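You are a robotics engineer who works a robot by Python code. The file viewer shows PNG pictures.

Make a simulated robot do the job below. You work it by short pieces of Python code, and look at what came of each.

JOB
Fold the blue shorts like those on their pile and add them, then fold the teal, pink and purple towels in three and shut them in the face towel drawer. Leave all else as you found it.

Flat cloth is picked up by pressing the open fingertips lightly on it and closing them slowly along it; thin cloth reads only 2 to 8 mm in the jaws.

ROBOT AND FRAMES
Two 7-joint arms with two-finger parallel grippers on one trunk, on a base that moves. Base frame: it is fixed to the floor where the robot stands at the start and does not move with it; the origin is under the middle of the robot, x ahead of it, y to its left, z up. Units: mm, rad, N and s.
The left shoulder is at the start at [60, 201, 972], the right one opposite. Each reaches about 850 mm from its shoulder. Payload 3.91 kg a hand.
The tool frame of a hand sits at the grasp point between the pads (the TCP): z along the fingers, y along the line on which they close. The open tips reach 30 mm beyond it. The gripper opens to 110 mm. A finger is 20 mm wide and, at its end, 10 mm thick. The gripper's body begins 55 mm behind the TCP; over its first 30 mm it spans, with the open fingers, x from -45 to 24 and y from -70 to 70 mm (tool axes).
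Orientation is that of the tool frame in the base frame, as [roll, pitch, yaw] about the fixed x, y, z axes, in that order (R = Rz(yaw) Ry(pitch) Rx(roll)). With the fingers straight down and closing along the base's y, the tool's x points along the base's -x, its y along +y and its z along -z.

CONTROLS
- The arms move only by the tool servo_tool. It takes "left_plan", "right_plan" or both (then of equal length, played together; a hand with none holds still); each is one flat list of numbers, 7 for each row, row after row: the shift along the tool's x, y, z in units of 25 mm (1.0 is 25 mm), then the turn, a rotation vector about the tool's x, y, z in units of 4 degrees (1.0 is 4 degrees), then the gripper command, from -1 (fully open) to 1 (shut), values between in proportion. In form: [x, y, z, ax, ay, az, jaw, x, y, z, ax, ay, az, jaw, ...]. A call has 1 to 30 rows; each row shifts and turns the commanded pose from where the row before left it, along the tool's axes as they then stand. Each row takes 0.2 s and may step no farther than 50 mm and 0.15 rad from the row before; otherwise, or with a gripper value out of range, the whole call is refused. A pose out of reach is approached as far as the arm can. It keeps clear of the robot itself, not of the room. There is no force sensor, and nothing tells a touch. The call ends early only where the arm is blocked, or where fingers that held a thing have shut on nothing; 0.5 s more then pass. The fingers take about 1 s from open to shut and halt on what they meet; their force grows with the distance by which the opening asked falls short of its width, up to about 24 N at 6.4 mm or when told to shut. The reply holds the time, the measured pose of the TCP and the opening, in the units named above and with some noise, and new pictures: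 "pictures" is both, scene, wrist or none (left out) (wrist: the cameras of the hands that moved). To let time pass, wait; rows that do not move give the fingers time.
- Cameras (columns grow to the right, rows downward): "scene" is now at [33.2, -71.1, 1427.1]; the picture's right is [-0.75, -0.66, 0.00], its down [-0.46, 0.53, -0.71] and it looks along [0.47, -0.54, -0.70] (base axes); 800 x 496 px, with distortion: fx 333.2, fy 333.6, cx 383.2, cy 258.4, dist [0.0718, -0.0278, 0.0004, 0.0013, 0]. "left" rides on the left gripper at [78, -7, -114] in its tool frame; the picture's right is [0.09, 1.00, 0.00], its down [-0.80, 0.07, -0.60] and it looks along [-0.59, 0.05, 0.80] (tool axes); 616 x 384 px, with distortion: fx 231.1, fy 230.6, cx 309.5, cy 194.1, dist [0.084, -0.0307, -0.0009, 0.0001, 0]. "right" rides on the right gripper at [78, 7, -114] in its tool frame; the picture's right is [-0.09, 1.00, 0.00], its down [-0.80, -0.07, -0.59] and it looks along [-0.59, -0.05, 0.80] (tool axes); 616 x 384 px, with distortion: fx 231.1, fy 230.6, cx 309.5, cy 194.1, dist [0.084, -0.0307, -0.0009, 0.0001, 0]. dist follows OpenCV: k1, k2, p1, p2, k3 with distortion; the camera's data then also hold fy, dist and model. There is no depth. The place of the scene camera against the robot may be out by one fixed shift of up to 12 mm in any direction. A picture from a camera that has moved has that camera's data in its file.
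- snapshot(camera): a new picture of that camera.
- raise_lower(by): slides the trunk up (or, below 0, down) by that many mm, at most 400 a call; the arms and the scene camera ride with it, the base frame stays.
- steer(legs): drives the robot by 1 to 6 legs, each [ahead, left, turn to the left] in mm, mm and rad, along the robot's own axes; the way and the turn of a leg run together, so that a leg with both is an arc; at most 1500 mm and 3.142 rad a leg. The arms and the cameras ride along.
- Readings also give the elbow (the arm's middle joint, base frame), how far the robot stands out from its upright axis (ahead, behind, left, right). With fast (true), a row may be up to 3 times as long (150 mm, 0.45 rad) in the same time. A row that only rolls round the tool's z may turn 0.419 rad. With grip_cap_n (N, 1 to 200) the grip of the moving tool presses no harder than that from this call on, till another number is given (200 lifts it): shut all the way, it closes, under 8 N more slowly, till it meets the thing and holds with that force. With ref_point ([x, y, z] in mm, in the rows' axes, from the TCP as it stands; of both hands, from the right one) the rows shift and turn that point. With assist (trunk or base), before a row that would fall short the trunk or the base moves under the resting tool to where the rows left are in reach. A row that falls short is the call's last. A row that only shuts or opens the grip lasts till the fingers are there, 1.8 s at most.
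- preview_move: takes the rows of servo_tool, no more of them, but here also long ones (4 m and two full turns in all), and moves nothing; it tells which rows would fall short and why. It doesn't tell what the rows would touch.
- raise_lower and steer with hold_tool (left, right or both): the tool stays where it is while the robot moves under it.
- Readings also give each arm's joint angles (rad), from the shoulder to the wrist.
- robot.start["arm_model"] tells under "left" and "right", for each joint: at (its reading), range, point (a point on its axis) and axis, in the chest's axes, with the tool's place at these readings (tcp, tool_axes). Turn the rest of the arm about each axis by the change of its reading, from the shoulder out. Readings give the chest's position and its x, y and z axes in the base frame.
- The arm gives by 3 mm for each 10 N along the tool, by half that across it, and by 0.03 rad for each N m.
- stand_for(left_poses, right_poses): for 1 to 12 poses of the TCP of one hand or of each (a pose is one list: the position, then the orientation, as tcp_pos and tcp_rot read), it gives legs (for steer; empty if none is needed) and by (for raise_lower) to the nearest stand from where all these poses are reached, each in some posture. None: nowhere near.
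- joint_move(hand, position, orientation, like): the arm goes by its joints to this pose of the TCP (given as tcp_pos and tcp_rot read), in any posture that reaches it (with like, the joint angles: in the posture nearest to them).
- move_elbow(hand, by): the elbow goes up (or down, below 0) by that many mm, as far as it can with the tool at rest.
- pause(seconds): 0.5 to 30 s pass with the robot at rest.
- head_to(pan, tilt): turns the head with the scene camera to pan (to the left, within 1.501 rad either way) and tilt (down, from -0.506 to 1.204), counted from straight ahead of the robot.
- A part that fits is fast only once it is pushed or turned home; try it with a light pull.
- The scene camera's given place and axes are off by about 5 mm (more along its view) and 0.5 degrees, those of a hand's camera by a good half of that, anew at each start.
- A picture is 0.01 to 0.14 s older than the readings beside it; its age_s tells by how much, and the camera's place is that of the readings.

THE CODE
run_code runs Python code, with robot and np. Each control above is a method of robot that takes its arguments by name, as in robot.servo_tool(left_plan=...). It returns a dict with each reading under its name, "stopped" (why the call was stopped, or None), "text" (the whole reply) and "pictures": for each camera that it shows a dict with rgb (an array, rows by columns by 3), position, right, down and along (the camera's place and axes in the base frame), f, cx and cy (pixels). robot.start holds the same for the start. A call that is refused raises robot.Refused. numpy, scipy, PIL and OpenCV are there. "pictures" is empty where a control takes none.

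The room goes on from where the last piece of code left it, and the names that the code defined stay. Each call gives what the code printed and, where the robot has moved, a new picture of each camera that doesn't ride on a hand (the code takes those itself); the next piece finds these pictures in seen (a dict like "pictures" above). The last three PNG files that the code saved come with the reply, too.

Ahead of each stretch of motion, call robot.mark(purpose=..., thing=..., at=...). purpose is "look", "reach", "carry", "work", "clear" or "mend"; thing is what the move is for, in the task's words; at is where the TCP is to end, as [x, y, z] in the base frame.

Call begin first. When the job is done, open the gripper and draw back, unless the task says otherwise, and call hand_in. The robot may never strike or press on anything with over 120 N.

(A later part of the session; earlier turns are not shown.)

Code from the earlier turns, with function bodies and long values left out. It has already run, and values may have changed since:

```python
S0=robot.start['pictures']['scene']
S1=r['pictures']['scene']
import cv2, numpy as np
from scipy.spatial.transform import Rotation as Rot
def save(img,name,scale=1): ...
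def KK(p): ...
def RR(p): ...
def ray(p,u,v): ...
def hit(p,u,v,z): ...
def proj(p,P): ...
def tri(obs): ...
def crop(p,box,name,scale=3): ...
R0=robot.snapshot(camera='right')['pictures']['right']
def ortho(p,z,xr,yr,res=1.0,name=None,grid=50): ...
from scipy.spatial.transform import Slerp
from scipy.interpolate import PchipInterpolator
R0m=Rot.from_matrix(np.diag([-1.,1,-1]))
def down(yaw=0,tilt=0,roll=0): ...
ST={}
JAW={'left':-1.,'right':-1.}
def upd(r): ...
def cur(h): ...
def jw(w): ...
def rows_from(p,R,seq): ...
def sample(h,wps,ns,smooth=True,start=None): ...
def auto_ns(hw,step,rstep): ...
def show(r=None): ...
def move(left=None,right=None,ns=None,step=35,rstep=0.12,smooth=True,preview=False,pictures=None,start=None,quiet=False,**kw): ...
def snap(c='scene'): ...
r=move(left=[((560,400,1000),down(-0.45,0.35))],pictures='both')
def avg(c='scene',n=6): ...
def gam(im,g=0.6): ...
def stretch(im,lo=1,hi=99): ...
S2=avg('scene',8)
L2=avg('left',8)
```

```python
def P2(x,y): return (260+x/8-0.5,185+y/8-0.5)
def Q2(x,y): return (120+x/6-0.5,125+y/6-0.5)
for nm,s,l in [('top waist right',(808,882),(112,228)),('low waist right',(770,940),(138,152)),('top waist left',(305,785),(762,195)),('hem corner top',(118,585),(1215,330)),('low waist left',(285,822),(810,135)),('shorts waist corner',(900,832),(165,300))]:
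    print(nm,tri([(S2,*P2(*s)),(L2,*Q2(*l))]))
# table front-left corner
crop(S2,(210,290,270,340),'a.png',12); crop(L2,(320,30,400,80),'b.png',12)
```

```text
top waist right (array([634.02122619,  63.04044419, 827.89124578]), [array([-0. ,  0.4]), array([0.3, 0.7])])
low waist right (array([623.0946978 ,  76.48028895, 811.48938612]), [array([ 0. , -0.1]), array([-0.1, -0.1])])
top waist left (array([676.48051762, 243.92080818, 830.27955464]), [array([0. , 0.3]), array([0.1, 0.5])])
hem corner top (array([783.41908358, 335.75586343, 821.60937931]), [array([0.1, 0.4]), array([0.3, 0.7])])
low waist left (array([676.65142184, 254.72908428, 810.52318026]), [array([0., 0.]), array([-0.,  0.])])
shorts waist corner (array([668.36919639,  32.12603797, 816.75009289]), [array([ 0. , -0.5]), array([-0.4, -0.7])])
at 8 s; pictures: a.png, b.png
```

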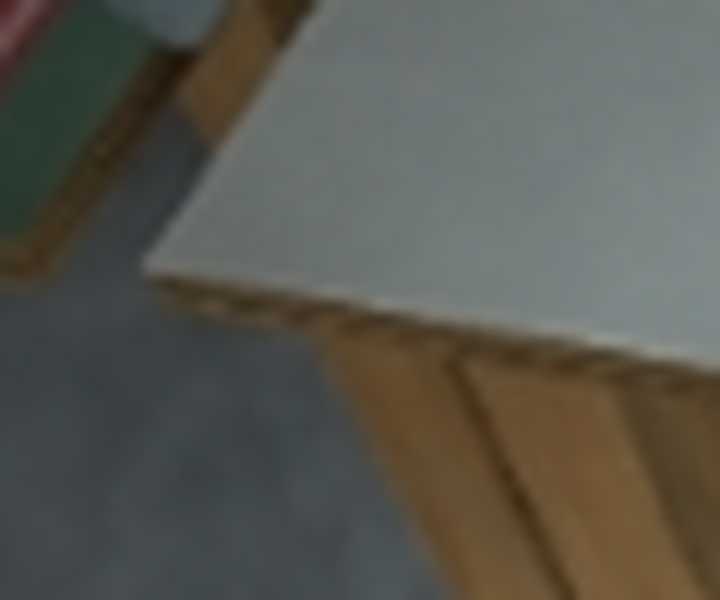

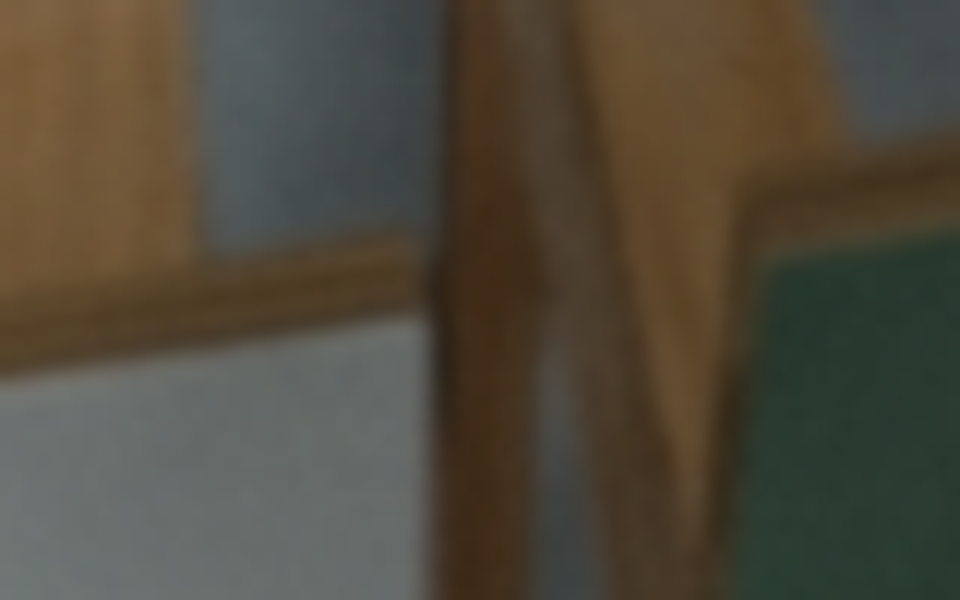

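```python
print(tri([(S2,210+143/12-.5,290+268/12-.5),(L2,320+428/12-.5,30+316/12-.5)]))
for z in(800,805):
    A=hit(S2,221.4,311.8,z);B=hit(S2,744.5,409,z);C=hit(L2,355.2,55.8,z);D=hit(L2,5,104.5,z)
    print(A,B,np.arctan2(A[0]-B[0],A[1]-B[1]),C,D,np.arctan2(C[0]-D[0],C[1]-D[1]))
TH=-0.203
U=np.array([np.cos(TH),np.sin(TH),0]);V=np.array([-np.sin(TH),np.cos(TH),0]);Z=np.array([0,0,1.])
def W(u,v,z): return u*U+v*V+z*Z
def T(p): p=np.array(p,float); return np.array([p@U,p@V,p[2]])
def D_(yaw=0,tilt=0,roll=0): return down(yaw+TH,tilt,roll)
def tortho(p,z,ur,vr,res=1.0,name=None,grid=50,g=1.0,pts=None):
    us=np.arange(ur[1],ur[0],-res); vs=np.arange(vr[1],vr[0],-res)
    Vv,Uu=np.meshgrid(vs,us)
    Pw=Uu.reshape(-1,1)*U+Vv.reshape(-1,1)*V+z*Z
    uv=proj(p,Pw).reshape(Uu.shape+(2,)).astype(np.float32)
    im=cv2.remap(p['rgb'],uv[...,0],uv[...,1],cv2.INTER_CUBIC)
    if g!=1: im=gam(im,g)
    if grid:
        ov=im.copy()
        for x in range(int(np.ceil(ur[0]/grid))*grid,int(ur[1]),grid):
            r_=int(round((ur[1]-x)/res)); cv2.line(ov,(0,r_),(im.shape[1],r_),(255,255,0),1)
        for y in range(int(np.ceil(vr[0]/grid))*grid,int(vr[1]),grid):
            c_=int(round((vr[1]-y)/res)); cv2.line(ov,(c_,0),(c_,im.shape[0]),(255,255,0),1)
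        im=cv2.addWeighted(im,0.75,ov,0.25,0)
        for x in range(int(np.ceil(ur[0]/grid))*grid,int(ur[1]),grid):
            cv2.putText(im,str(x),(0,int((ur[1]-x)/res)+4),0,0.4,(255,0,0),1)
        for y in range(int(np.ceil(vr[0]/grid))*grid,int(vr[1]),grid):
            cv2.putText(im,str(y),(int((vr[1]-y)/res)-14,10),0,0.4,(255,0,0),1)
    for q in (pts or []): cv2.circle(im,(int((vr[1]-q[1])/res),int((ur[1]-q[0])/res)),4,(255,0,0),1)
    if name: save(im,name)
    return im
tortho(S2,804,(450,1220),(-720,600),1.0,'o1.png',g=0.8)
tortho(S2,830,(550,1000),(130,560),0.5,'o2.png',g=0.6);
```

```text
(array([594.48472816, 436.02442642, 809.47346372]), [array([ 0.1, -0.2]), array([ 0. , -0.6])])
[600.54144838 441.5688955  800.        ] [ 353.41846483 -775.45805639  800.        ] 0.20033099192512224 [600.02097568 435.58350266 800.        ] [500.89393801 -41.60829911 800.        ] 0.20481705255884464
[597.03130421 438.68430745 805.        ] [ 351.52413721 -770.38509931  805.        ] 0.2003309919251223 [597.43242962 435.75123507 805.        ] [500.07110334 -32.94053461 805.        ] 0.20481705255884466
at 8 s; pictures: o1.png, o2.png
```

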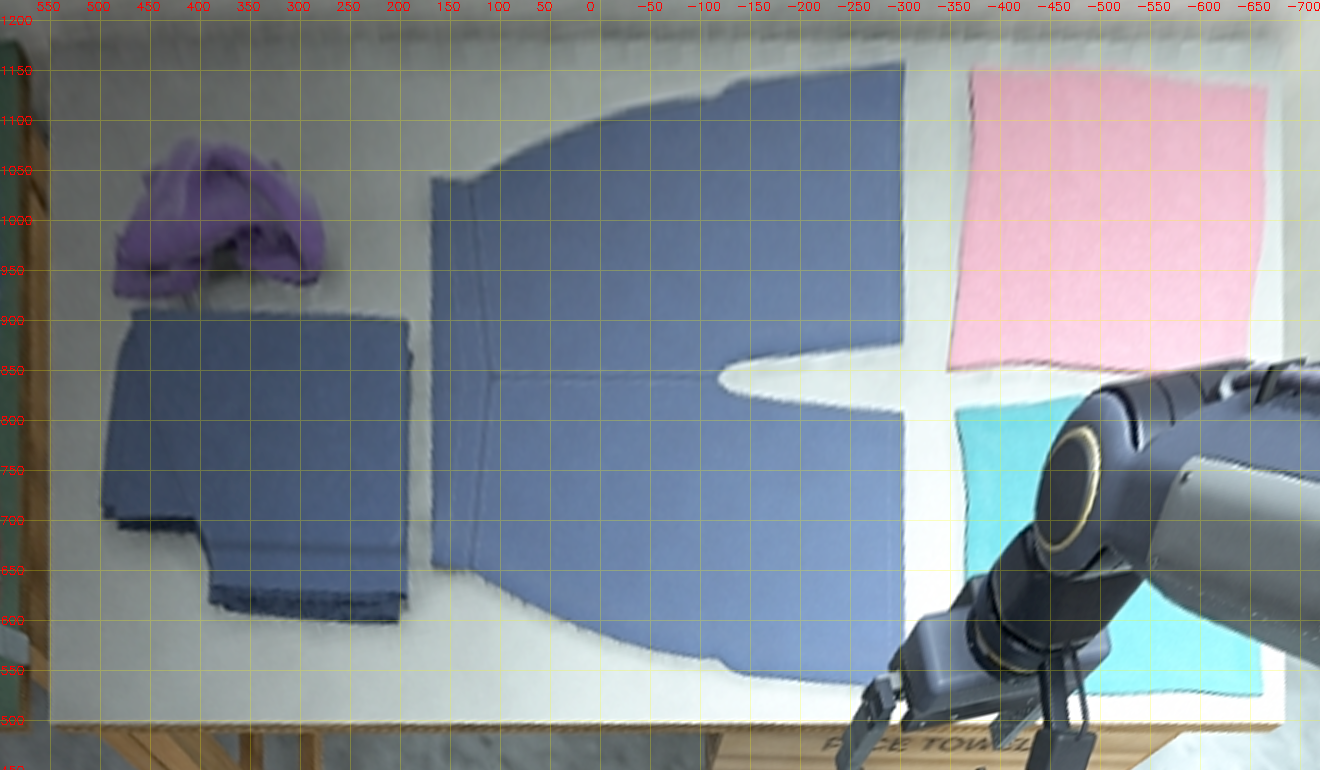

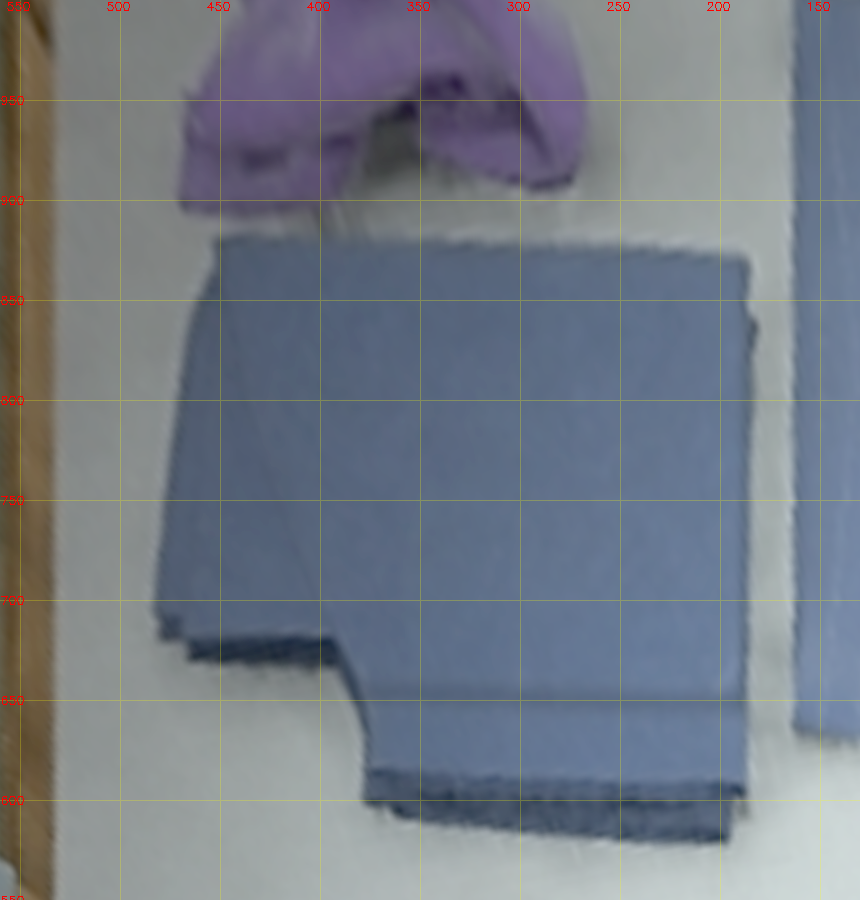

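```python
ZT=805.
robot.mark(purpose="reach", thing="blue shorts, near corners", at=[430,230,1000])
L=[((450,235,990),down(-np.pi/2))]; Rr=[((330,-215,990),down(np.pi/2))]
move(left=L,right=Rr,preview=True)
r=move(left=L,right=Rr,pictures='both'); show()
S3=r['pictures']['scene'];L3=r['pictures']['left'];R3=r['pictures']['right']
save(gam(L3['rgb'],.7),'l.png',2);save(gam(R3['rgb'],.8),'r.png',2)
```

```text
preview 14 : every row is in reach
left at [450.6 234.5 989.8] err [ 0.6 -0.5 -0.2] rerr 0.005 w 110.0
right at [ 329.5 -216.   990.8] err [-0.5 -1.   0.8] rerr 0.005 w 110.0
left [450.6 234.5 989.8] rot [3.142 0.    1.576] w 110.0 elb [217.0, 331.0, 1381.0] q [0.187, 0.494, 0.232, 1.82, -0.585, 0.934, -1.169]
right [ 329.5 -216.   990.8] rot [-3.138e+00 -2.000e-03 -1.574e+00] w 110.0 elb [135.0, -318.0, 1420.0] q [0.047, 0.223, 0.115, 2.253, -0.559, 0.766, -1.075]
base [-1.6, 2.0, -0.002] trunk [-556.0, 34.0] out [520.0, 290.0, 400.0, 380.0] t 11.4
at 11 s; pictures: scene, l.png, r.png
```

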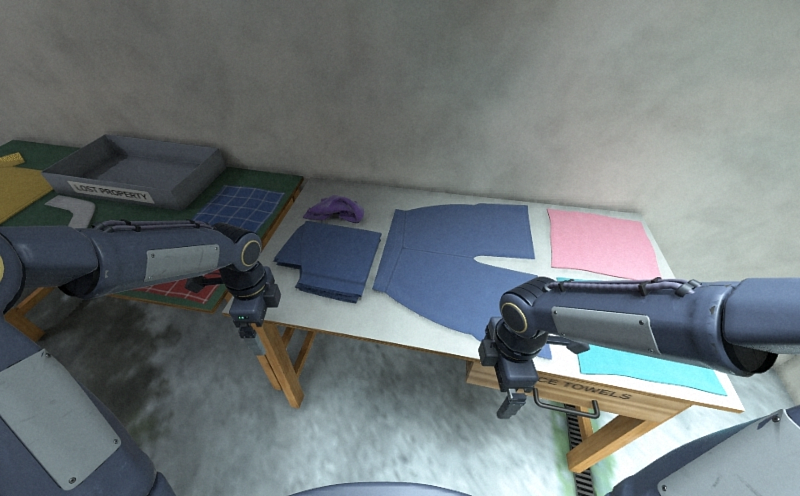

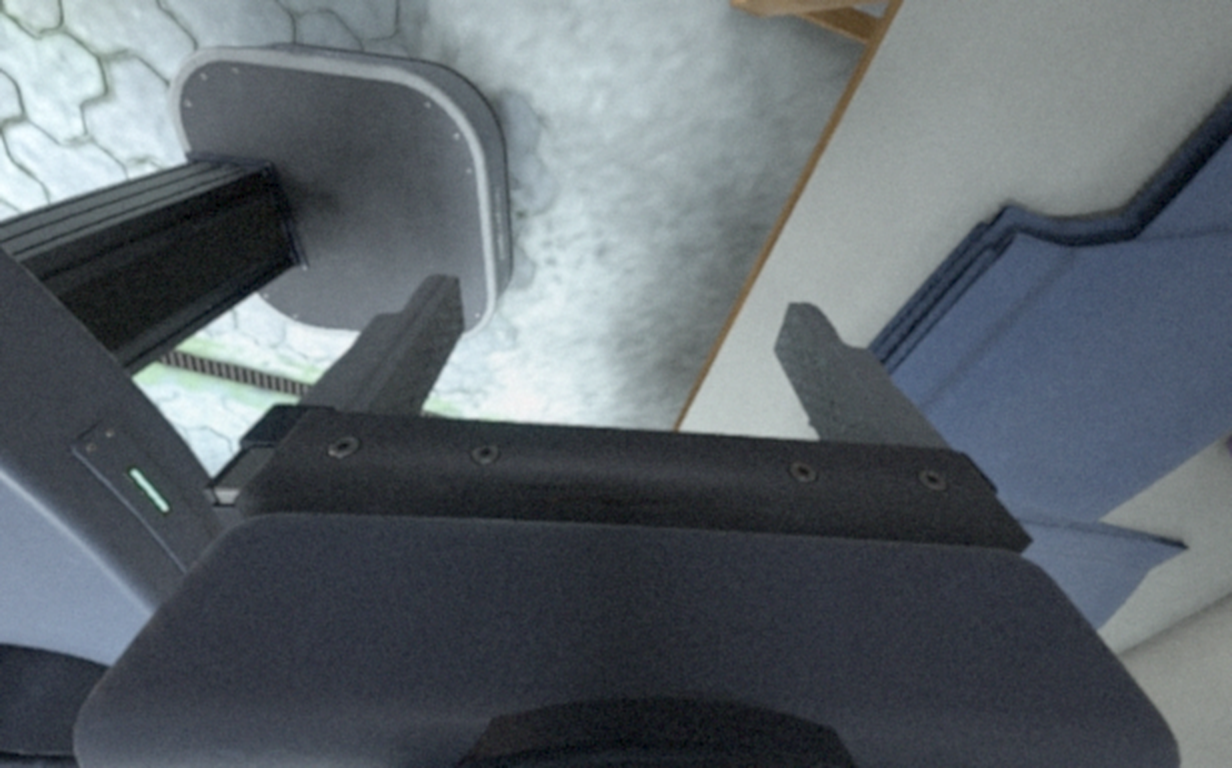

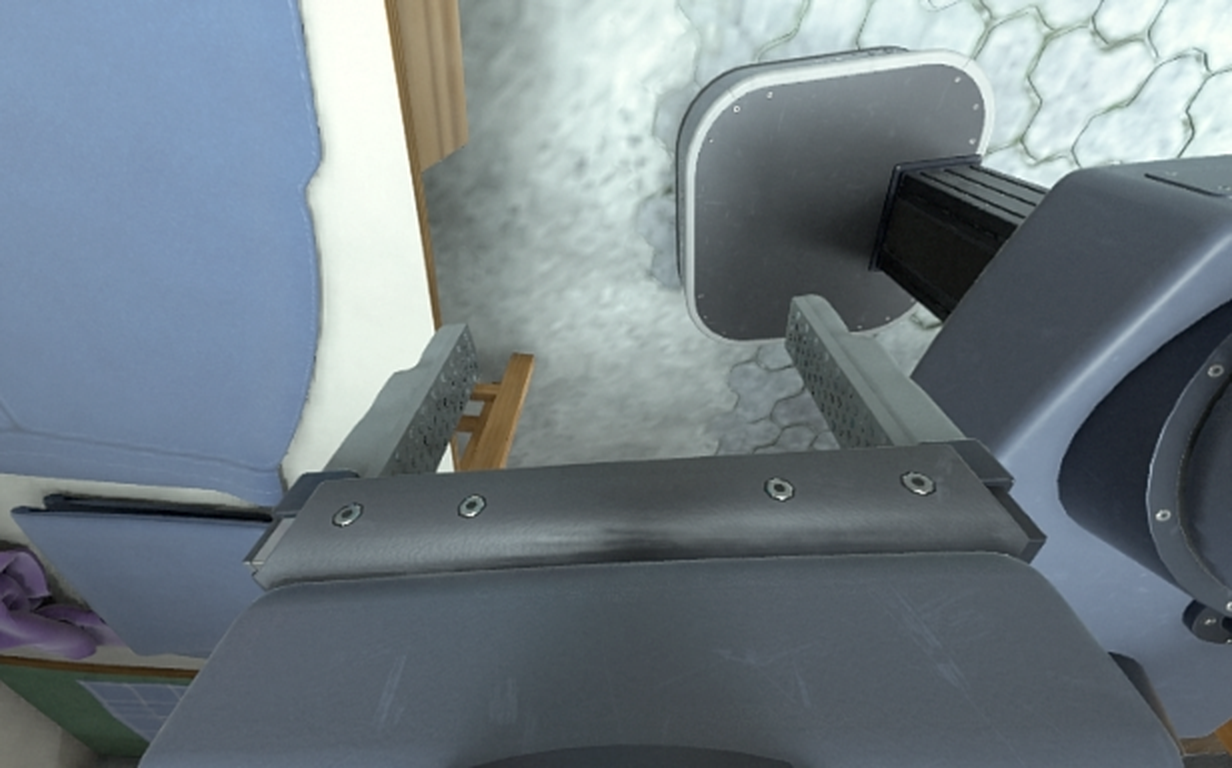

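```python
def planeY(p,u,v,y):
    d=ray(p,u,v);o=np.array(p['position']);return o+d*(y-o[1])/d[1]
def xzline(p,u,v):
    d=ray(p,u,v);o=np.array(p['position']);return o[[0,2]],d[[0,2]]/np.linalg.norm(d[[0,2]])
def inter(a,b):
    t=np.linalg.solve(np.stack([a[1],-b[1]],1),b[0]-a[0]);return a[0]+a[1]*t[0]
for l in[(5,126),(66,187),(108,250)]:
    for r_ in[(525,96),(457,187)]:
        print(inter(xzline(L3,*l),xzline(R3,*r_)))
print('LED',planeY(L3,74,245,0))
print('col foot',tri([(L3,150,133),(R3,445,83)]),tri([(L3,136,83),(R3,435,134)]))
print('base front',inter(xzline(L3,245,110),xzline(R3,346,110)))
# table height by the notch of the shorts & waist corner
print(tri([(R3,154,94),(S3,473.5,335)]))
tortho(R3,805,(450,950),(-350,350),0.7,'o1.png');tortho(S3,805,(450,950),(-350,350),0.7,'o2.png');tortho(L3,830,(550,950),(100,550),0.5,'o3.png',g=.6);
```

```text
[ 86.36451457 816.15381404]
[170.3776144  883.55181152]
[ 17.63082428 731.74632985]
[138.72458422 837.20771935]
[  7.47856043 719.27897874]
[134.39048109 830.862037  ]
LED [116.12889516   0.         853.69804041]
col foot (array([-102.42259886,  -83.1966796 ,  262.47286665]), [array([1.5, 0.1]), array([1.5, 0.3])]) (array([-101.852637  ,   85.91261403,  264.02629676]), [array([-1.8, -0.3]), array([-1.4, -0.3])])
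base front [197.10973376  77.0202021 ]
(array([ 526.68392717, -235.35661282,  792.87344496]), [array([-3.6,  0.4]), array([0. , 1.5])])
at 11 s; pictures: o1.png, o2.png, o3.png
```

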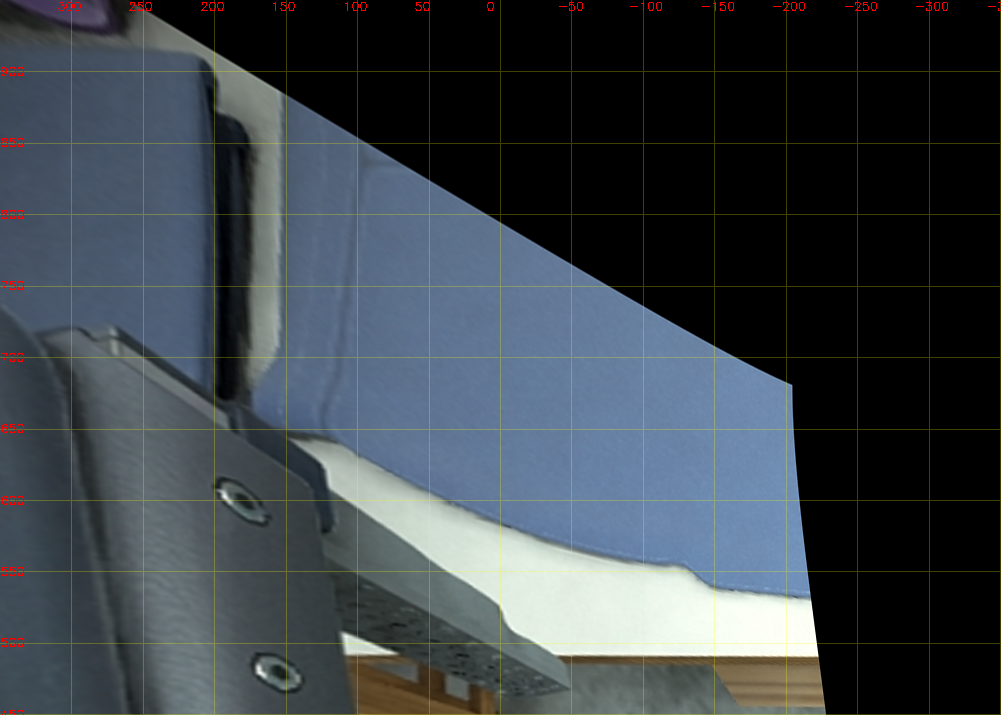

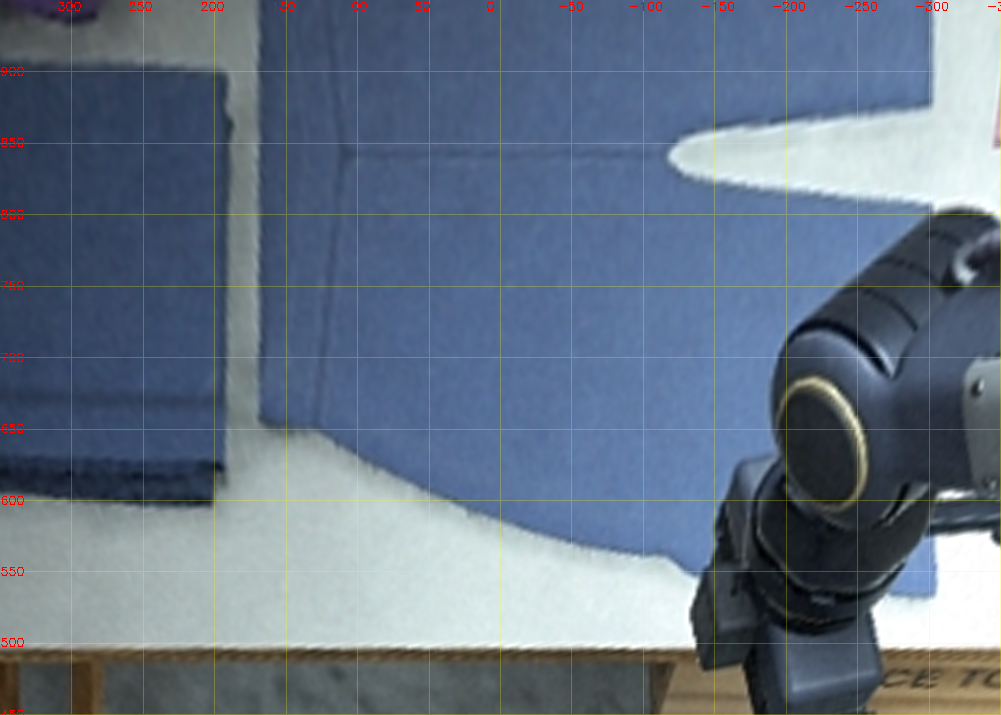

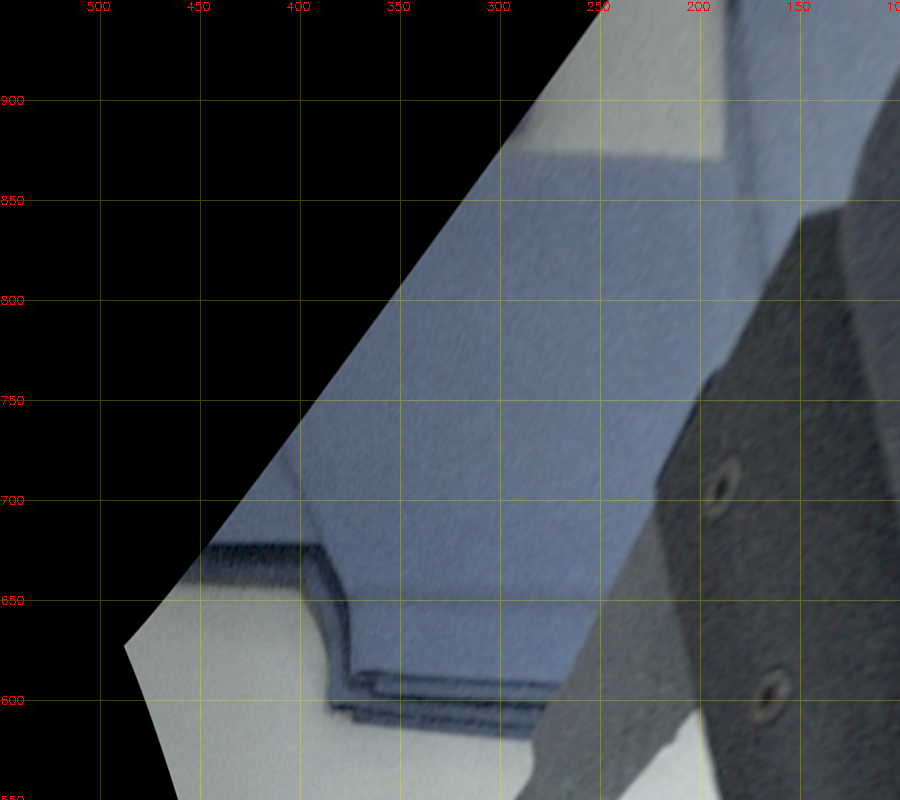

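```python
for z in(780,810,840):
    print(z,[np.round(hit(R3,u,v,z)) for u,v in[(616,78),(560,82),(537,85),(525,97),(490,140),(457,187)]],[np.round(hit(L3,u,v,z)) for u,v in[(2,124),(40,163),(66,187),(108,250)]])
for z in(1050,1100,1150): print(z,[np.round(hit(S3,u,v,z)) for u,v in[(290,495),(380,482),(472,495)]])
R3=avg('right',5)
crop(R3,(0,200,180,340),'a.png',7)
crop(L3,(480,200,616,340),'b.png',7)
```

```text
780 [array([ -45., -199.,  780.]), array([  22., -200.,  780.]), array([  48., -199.,  780.]), array([  56., -185.,  780.]), array([  78., -129.,  780.]), array([100., -49., 780.])] [array([ 39., 153., 780.]), array([ 57.,  94., 780.]), array([ 73.,  52., 780.]), array([  77., -103.,  780.])]
810 [array([ -11., -207.,  810.]), array([  50., -208.,  810.]), array([  74., -208.,  810.]), array([  81., -195.,  810.]), array([ 100., -145.,  810.]), array([120., -71., 810.])] [array([ 76., 168., 810.]), array([ 93., 115., 810.]), array([107.,  76., 810.]), array([111., -64., 810.])]
840 [array([  23., -216.,  840.]), array([  78., -217.,  840.]), array([  99., -216.,  840.]), array([ 105., -206.,  840.]), array([ 123., -160.,  840.]), array([141., -94., 840.])] [array([114., 183., 840.]), array([129., 135., 840.]), array([142., 100., 840.]), array([145., -26., 840.])]
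1050 [array([ 150.,  117., 1050.]), array([ 163.,    4., 1050.]), array([ 150., -111., 1050.])]
1100 [array([ 142.,  106., 1100.]), array([ 153.,    4., 1100.]), array([ 142., -100., 1100.])]
1150 [array([ 133.,   94., 1150.]), array([ 143.,    4., 1150.]), array([ 133.,  -89., 1150.])]
at 11 s; pictures: a.png, b.png
```

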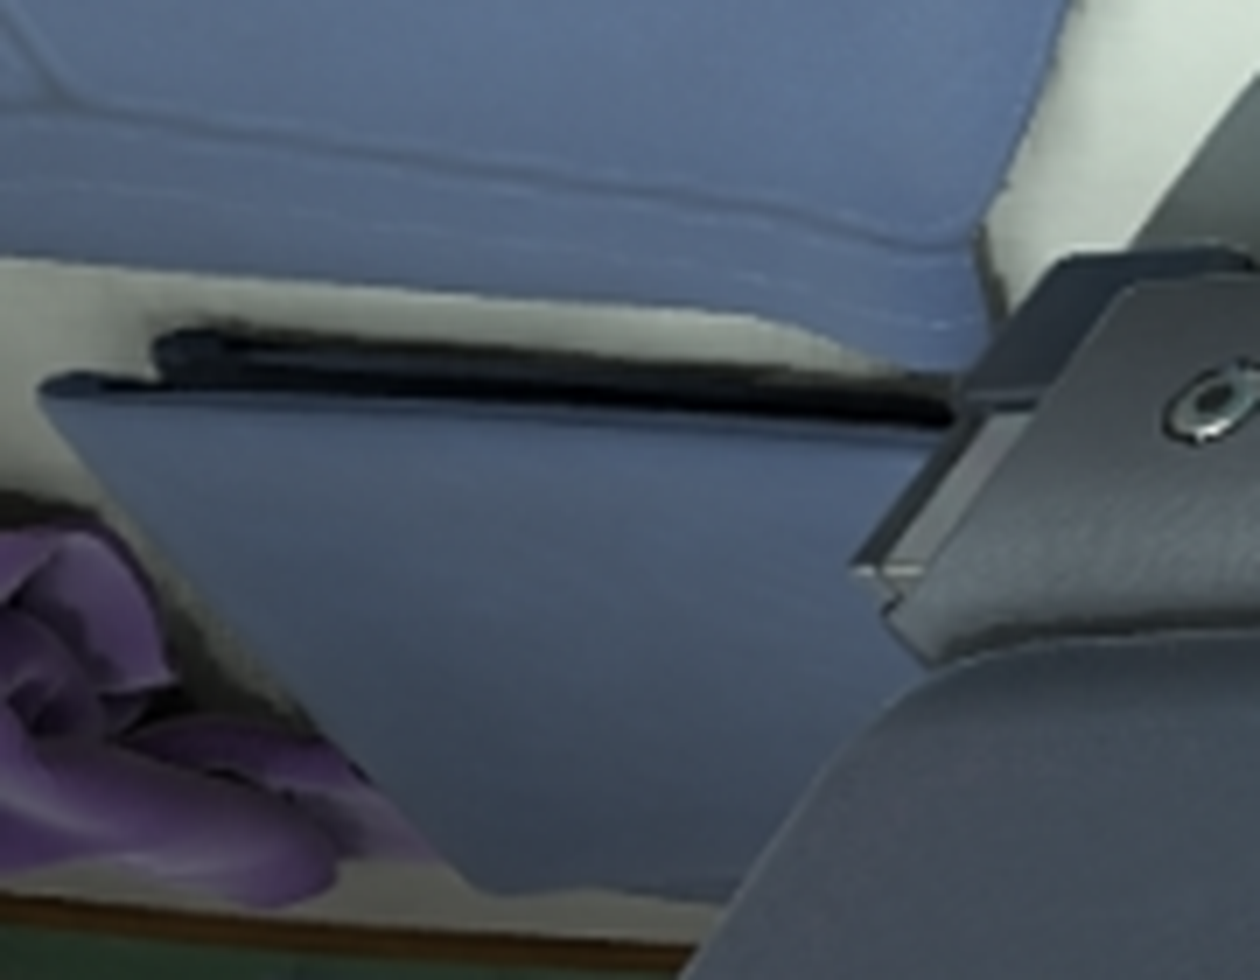

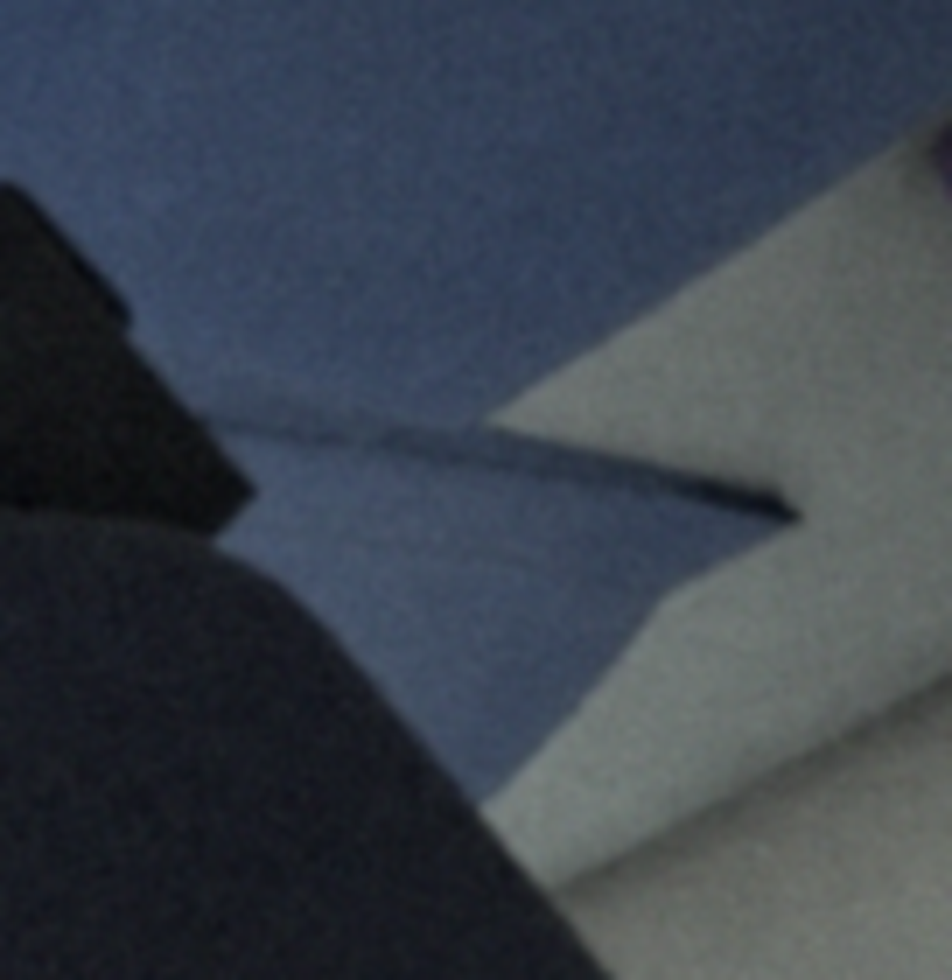

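```python
ZT=801.
YL=-np.pi/2;YR=np.pi/2
pl=W(680,138,ZT+30+60);pr=W(560,-290,ZT+30+60)
robot.mark(purpose="reach", thing="blue shorts, near waist and hem corners", at=list(map(float,W(680,138,ZT+32))))
L=[(pl,D_(YL),jw(44))];Rr=[(pr,D_(YR),jw(44))]
move(left=L,right=Rr,preview=True)
r=move(left=L,right=Rr,pictures='both'); show()
S4=r['pictures']['scene'];L4=avg('left',4);R4=avg('right',4)
save(gam(L4['rgb'],.7),'l.png',2);save(gam(R4['rgb'],.9),'r.png',2)
a=tortho(L4,ZT+3,(580,780),(80,260),0.35,g=.7,grid=20);b=tortho(R4,ZT+3,(470,670),(-400,-220),0.35,grid=20)
save(np.hstack([a,b]),'o1.png')
```

```text
preview 11 : left hand would fall short: row 11 (row 11: joint 4 at its end (1 is at the shoulder); short by 17.0 mm and 0.017 rad; no clear posture reaches the last pose from here; it does with the base 100.0 mm ahead and 0.0 to the left; it does with the tool turned by [-0.105, -0.506, 0.0] rad about the base axes; with assist the robot looks for a place from which the rows are in reach)
left at [683.2   6.4 895. ] err [-10.7   8.3   4. ] rerr 0.012 w 44.2
right at [ 490.4 -396.2  890.9] err [ 0.4  0.7 -0.1] rerr 0.007 w 43.9
left [683.2   6.4 895. ] rot [ 3.140e+00 -3.000e-03  1.379e+00] w 44.2 elb [385.0, 107.0, 1118.0] q [-0.272, 1.651, 0.255, 0.08, -0.595, 1.515, -1.435]
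right [ 490.4 -396.2  890.9] rot [ 3.138  0.005 -1.771] w 43.9 elb [263.0, -382.0, 1314.0] q [0.461, 0.735, 0.07, 1.525, -0.513, 0.808, -1.436]
base [-1.6, 2.0, -0.002] trunk [-556.0, 34.0] out [740.0, 290.0, 290.0, 500.0] t 14.7
at 15 s; pictures: scene, l.png, r.png, o1.png
```

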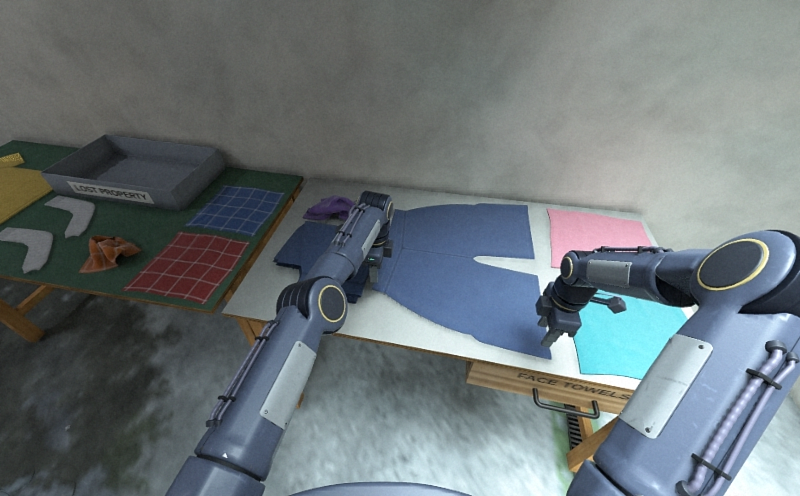

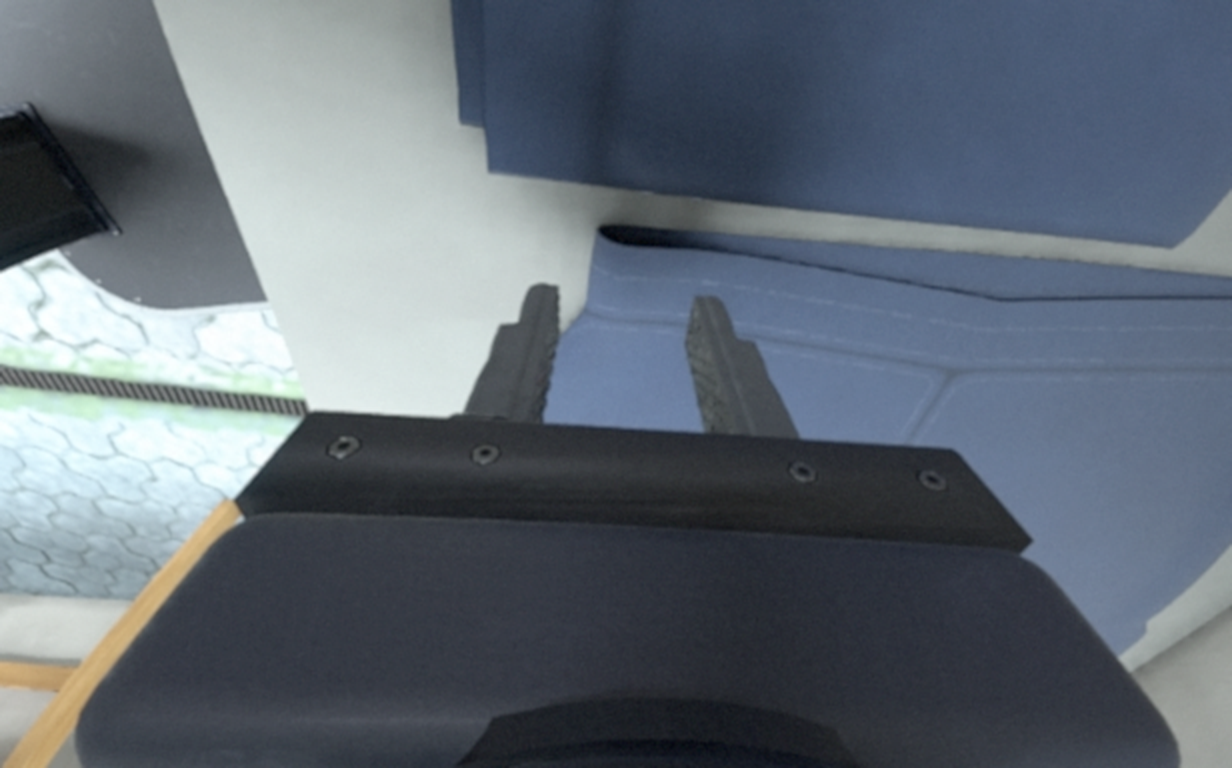

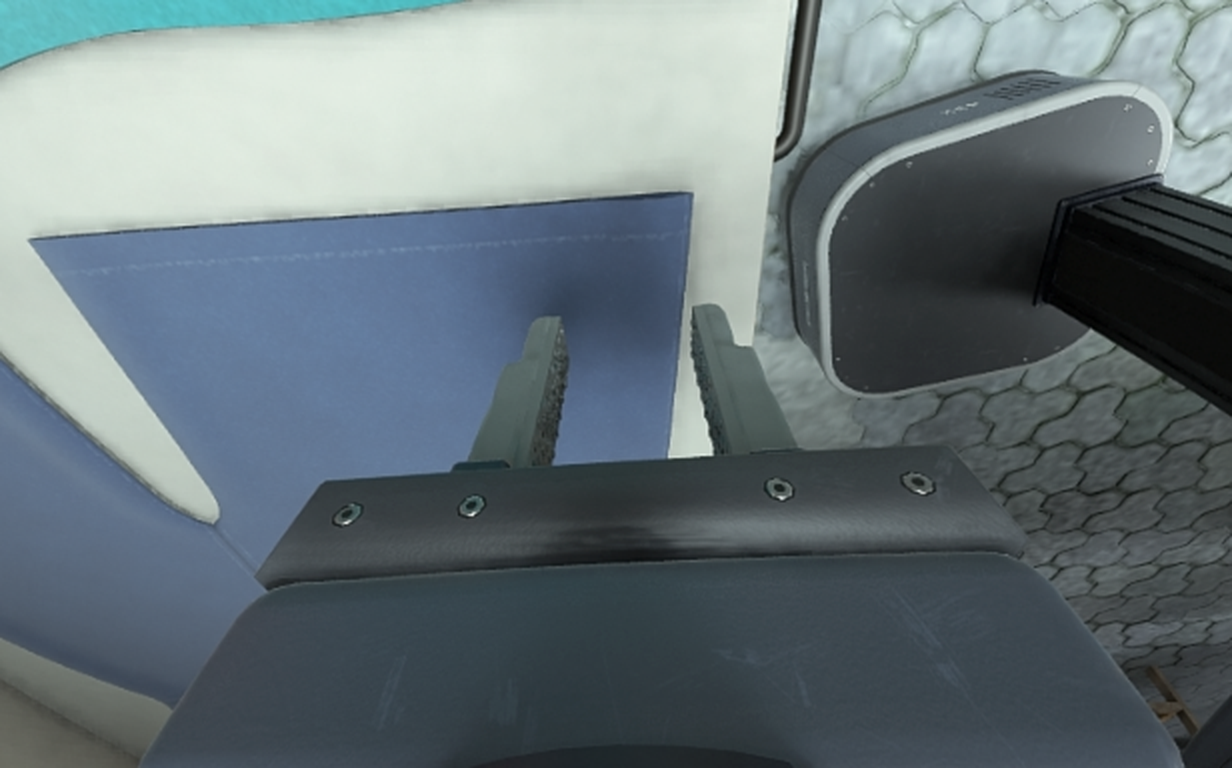

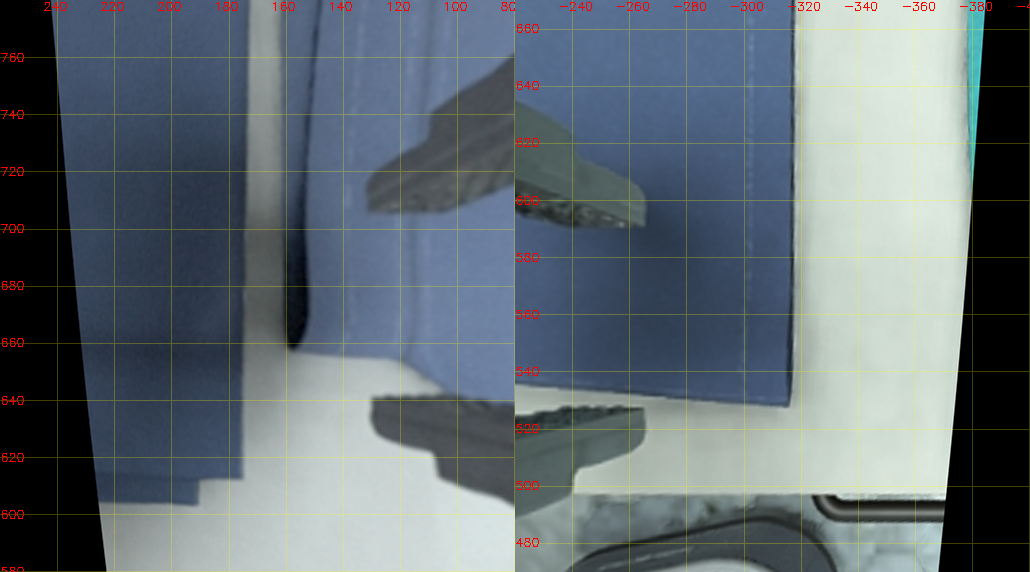

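```python
def ok(r): return r['text'].startswith('every row is in reach')
def go(**kw):
    pk={k:v for k,v in kw.items() if k in('left','right','ns','step','rstep','smooth')}
    r=move(preview=True,**pk)
    if not ok(r): raise RuntimeError('not in reach')
    return move(**kw)
def baseT():
    x,y,h=ST['robot x, y, heading']; t=T([x,y,0]); return t[0],t[1],h-TH
def drive(du,dv,dh=0,**kw):
    x,y,h=ST['robot x, y, heading']; d=du*U+dv*V
    a=d[0]*np.cos(h)+d[1]*np.sin(h); l=-d[0]*np.sin(h)+d[1]*np.cos(h)
    r=upd(robot.steer(legs=[[float(a),float(l),float(dh)]],**kw))
    if r['stopped']: print('STOPPED',r['text'])
    print('base(T)',np.round(baseT(),3),'L',np.round(T(cur('left')[0]),1),'R',np.round(T(cur('right')[0]),1))
    return r
r=drive(65,-30,hold_tool='both')
L=[(W(692,140,845),D_(YL),jw(44))];Rr=[(W(564,-295,845),D_(YR),jw(44))]
r=go(left=L,right=Rr,step=20)
L5=avg('left',4);R5=avg('right',4)
for a,b,nm in[(R4,R5,'R'),(L4,L5,'L')]:
    ur,vr=((500,760),(-380,-270)) if nm=='R' else ((620,860),(90,175))
    for z in range(790,816,2):
        A=tortho(a,z,ur,vr,1.0,grid=0).astype(float);B=tortho(b,z,ur,vr,1.0,grid=0).astype(float)
    save(np.hstack([tortho(a,804,ur,vr,.3,grid=20,g=.8),tortho(b,804,ur,vr,.3,grid=20,g=.8)]),nm+'.png')
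save(np.vstack([gam(L5['rgb'],.7),R5['rgb']]),'lr.png',1.6)
```

```text
base(T) [ 66.711 -33.437   0.206] L [665.6 145.4 895.2] R [ 560.3 -288.2  890.9]
preview 3 : every row is in reach
left at [705.7  -2.2 844.8] err [-0.3  0.2 -0.2] rerr 0.006 w 44.2
right at [ 492.5 -402.7  844.6] err [-0.4 -0.1 -0.4] rerr 0.004 w 43.9
at 19 s; pictures: scene, R.png, L.png, lr.png
```

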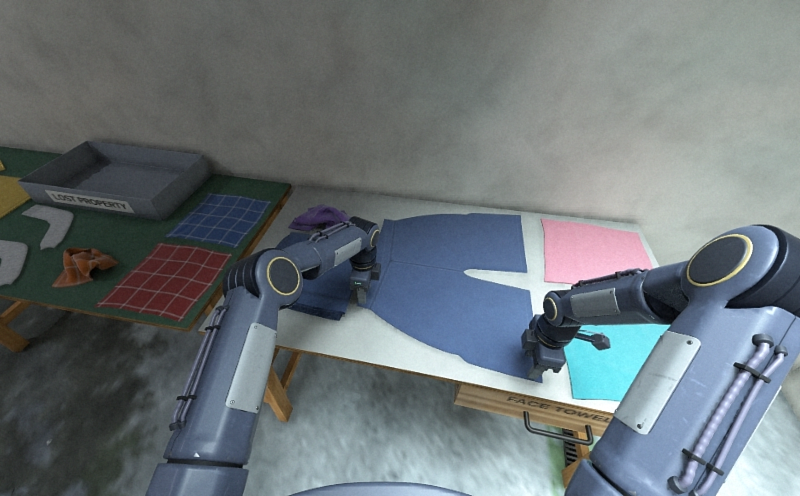

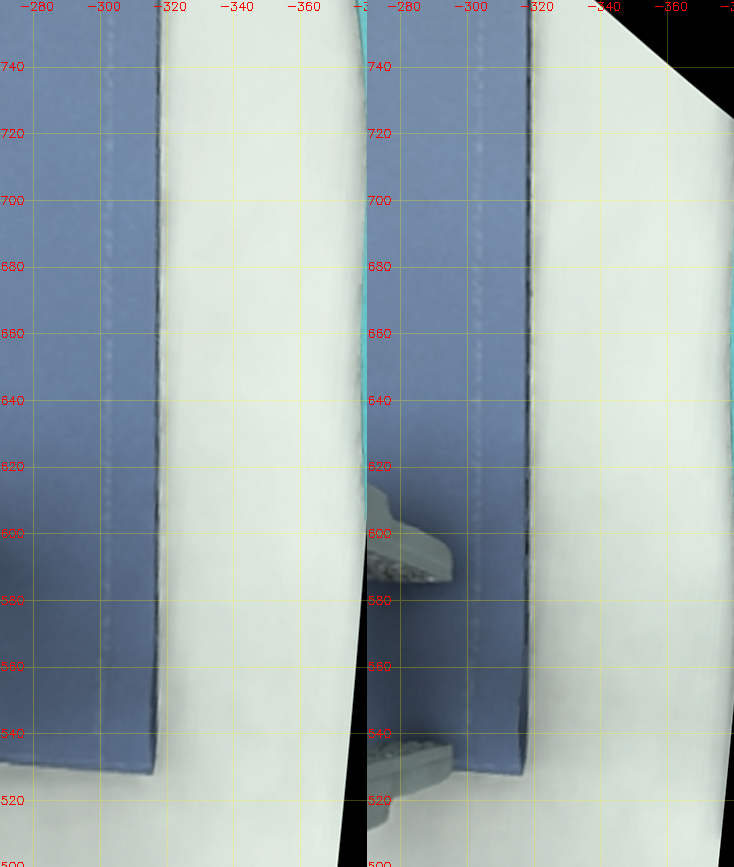

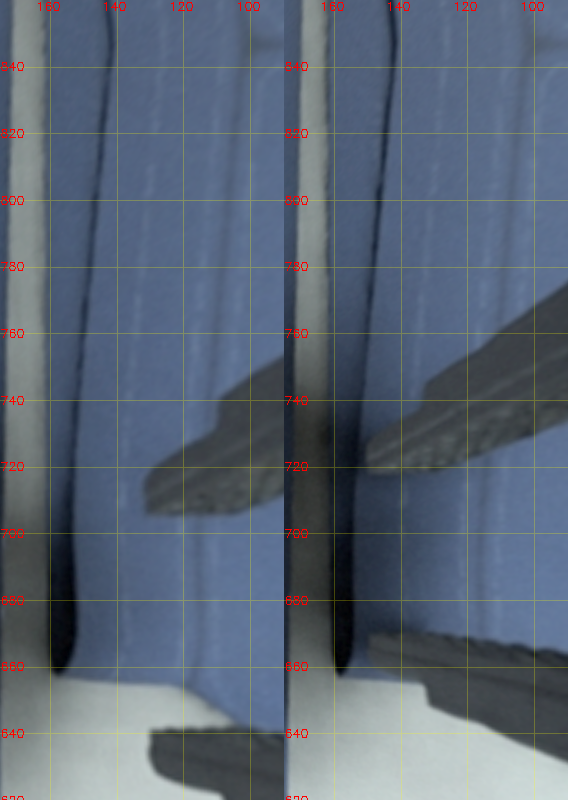

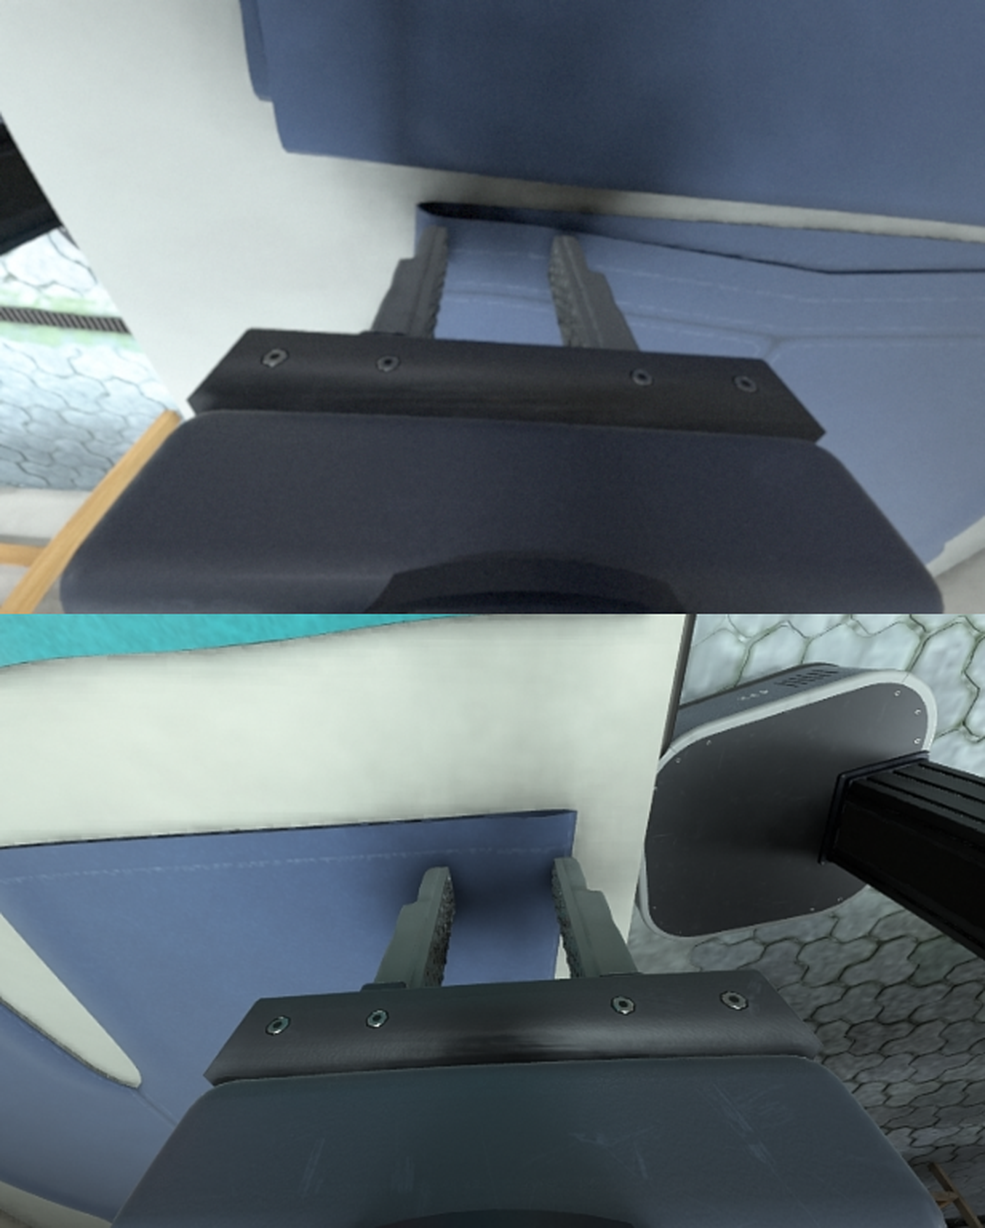

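```python
print(tri([(R4,108,261.5),(R5,140/1.6,(1087-614)/1.6)]),tri([(L4,475,186),(L5,770/1.6,340/1.6)]))
def meas(n=4):
    a=[];b=[]
    for i in range(n):
        upd(robot.snapshot(camera='right')); a.append(cur('left')[0]);b.append(cur('right')[0])
    return np.mean(a,0),np.mean(b,0)
print(meas())
r=move(left=[(W(692,137,832),D_(YL))],right=[(W(566,-295,832),D_(YR))],ns=[3])
print(meas())
```

```text
(array([ 805.15183315, -292.03019308,  796.58373218]), [array([-0.1,  0. ]), array([0., 0.])]) (array([847.95706268, -73.12582098, 803.06868841]), [array([-1.4,  0.2]), array([ 1.7, -0.1])])
(array([705.7,  -2.2, 844.8]), array([ 492.5, -402.7,  844.6]))
left at [705.7  -4.6 833.7] err [0.3 0.7 1.7] rerr 0.006 w 44.2
right at [ 495.3 -403.   832.6] err [0.4 0.1 0.6] rerr 0.004 w 43.9
(array([705.7,  -4.6, 833.7]), array([ 495.3, -403. ,  832.6]))
at 20 s; pictures: scene
```

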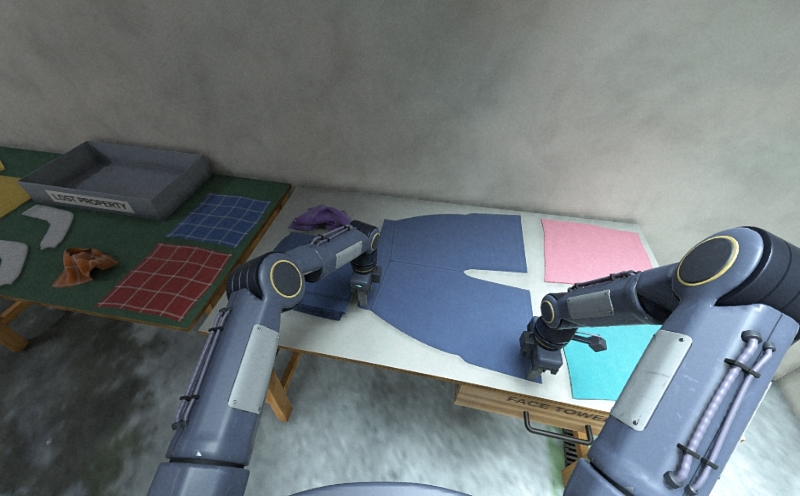

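```python
def raw(l=None,r=None,**kw):
    a={}
    if l is not None: a['left_plan']=[float(x) for row in l for x in row]; JAW['left']=l[-1][6]
    if r is not None: a['right_plan']=[float(x) for row in r for x in row]; JAW['right']=r[-1][6]
    res=upd(robot.servo_tool(**a,**kw))
    if res['stopped']: print('STOPPED',res['text'])
    print('L',np.round(T(cur('left')[0]),1),ST['left_gripper_width'],'R',np.round(T(cur('right')[0]),1),ST['right_gripper_width'],'t',ST['t'])
    return res
j=jw(44)
r=raw([[0,0,2/25,0,0,0,j]],[[0,0,2/25,0,0,0,j]],pictures='wrist')
L6=r['pictures']['left'];R6=r['pictures']['right']
save(np.vstack([gam(L6['rgb'][80:240,190:430],.7),R6['rgb'][80:240,190:430]]),'lr.png',4)
```

```text
L [692.1 138.  833.3] 44.2 R [ 566.2 -294.9  832.1] 43.9 t 20.2
at 20 s; pictures: scene, lr.png
```

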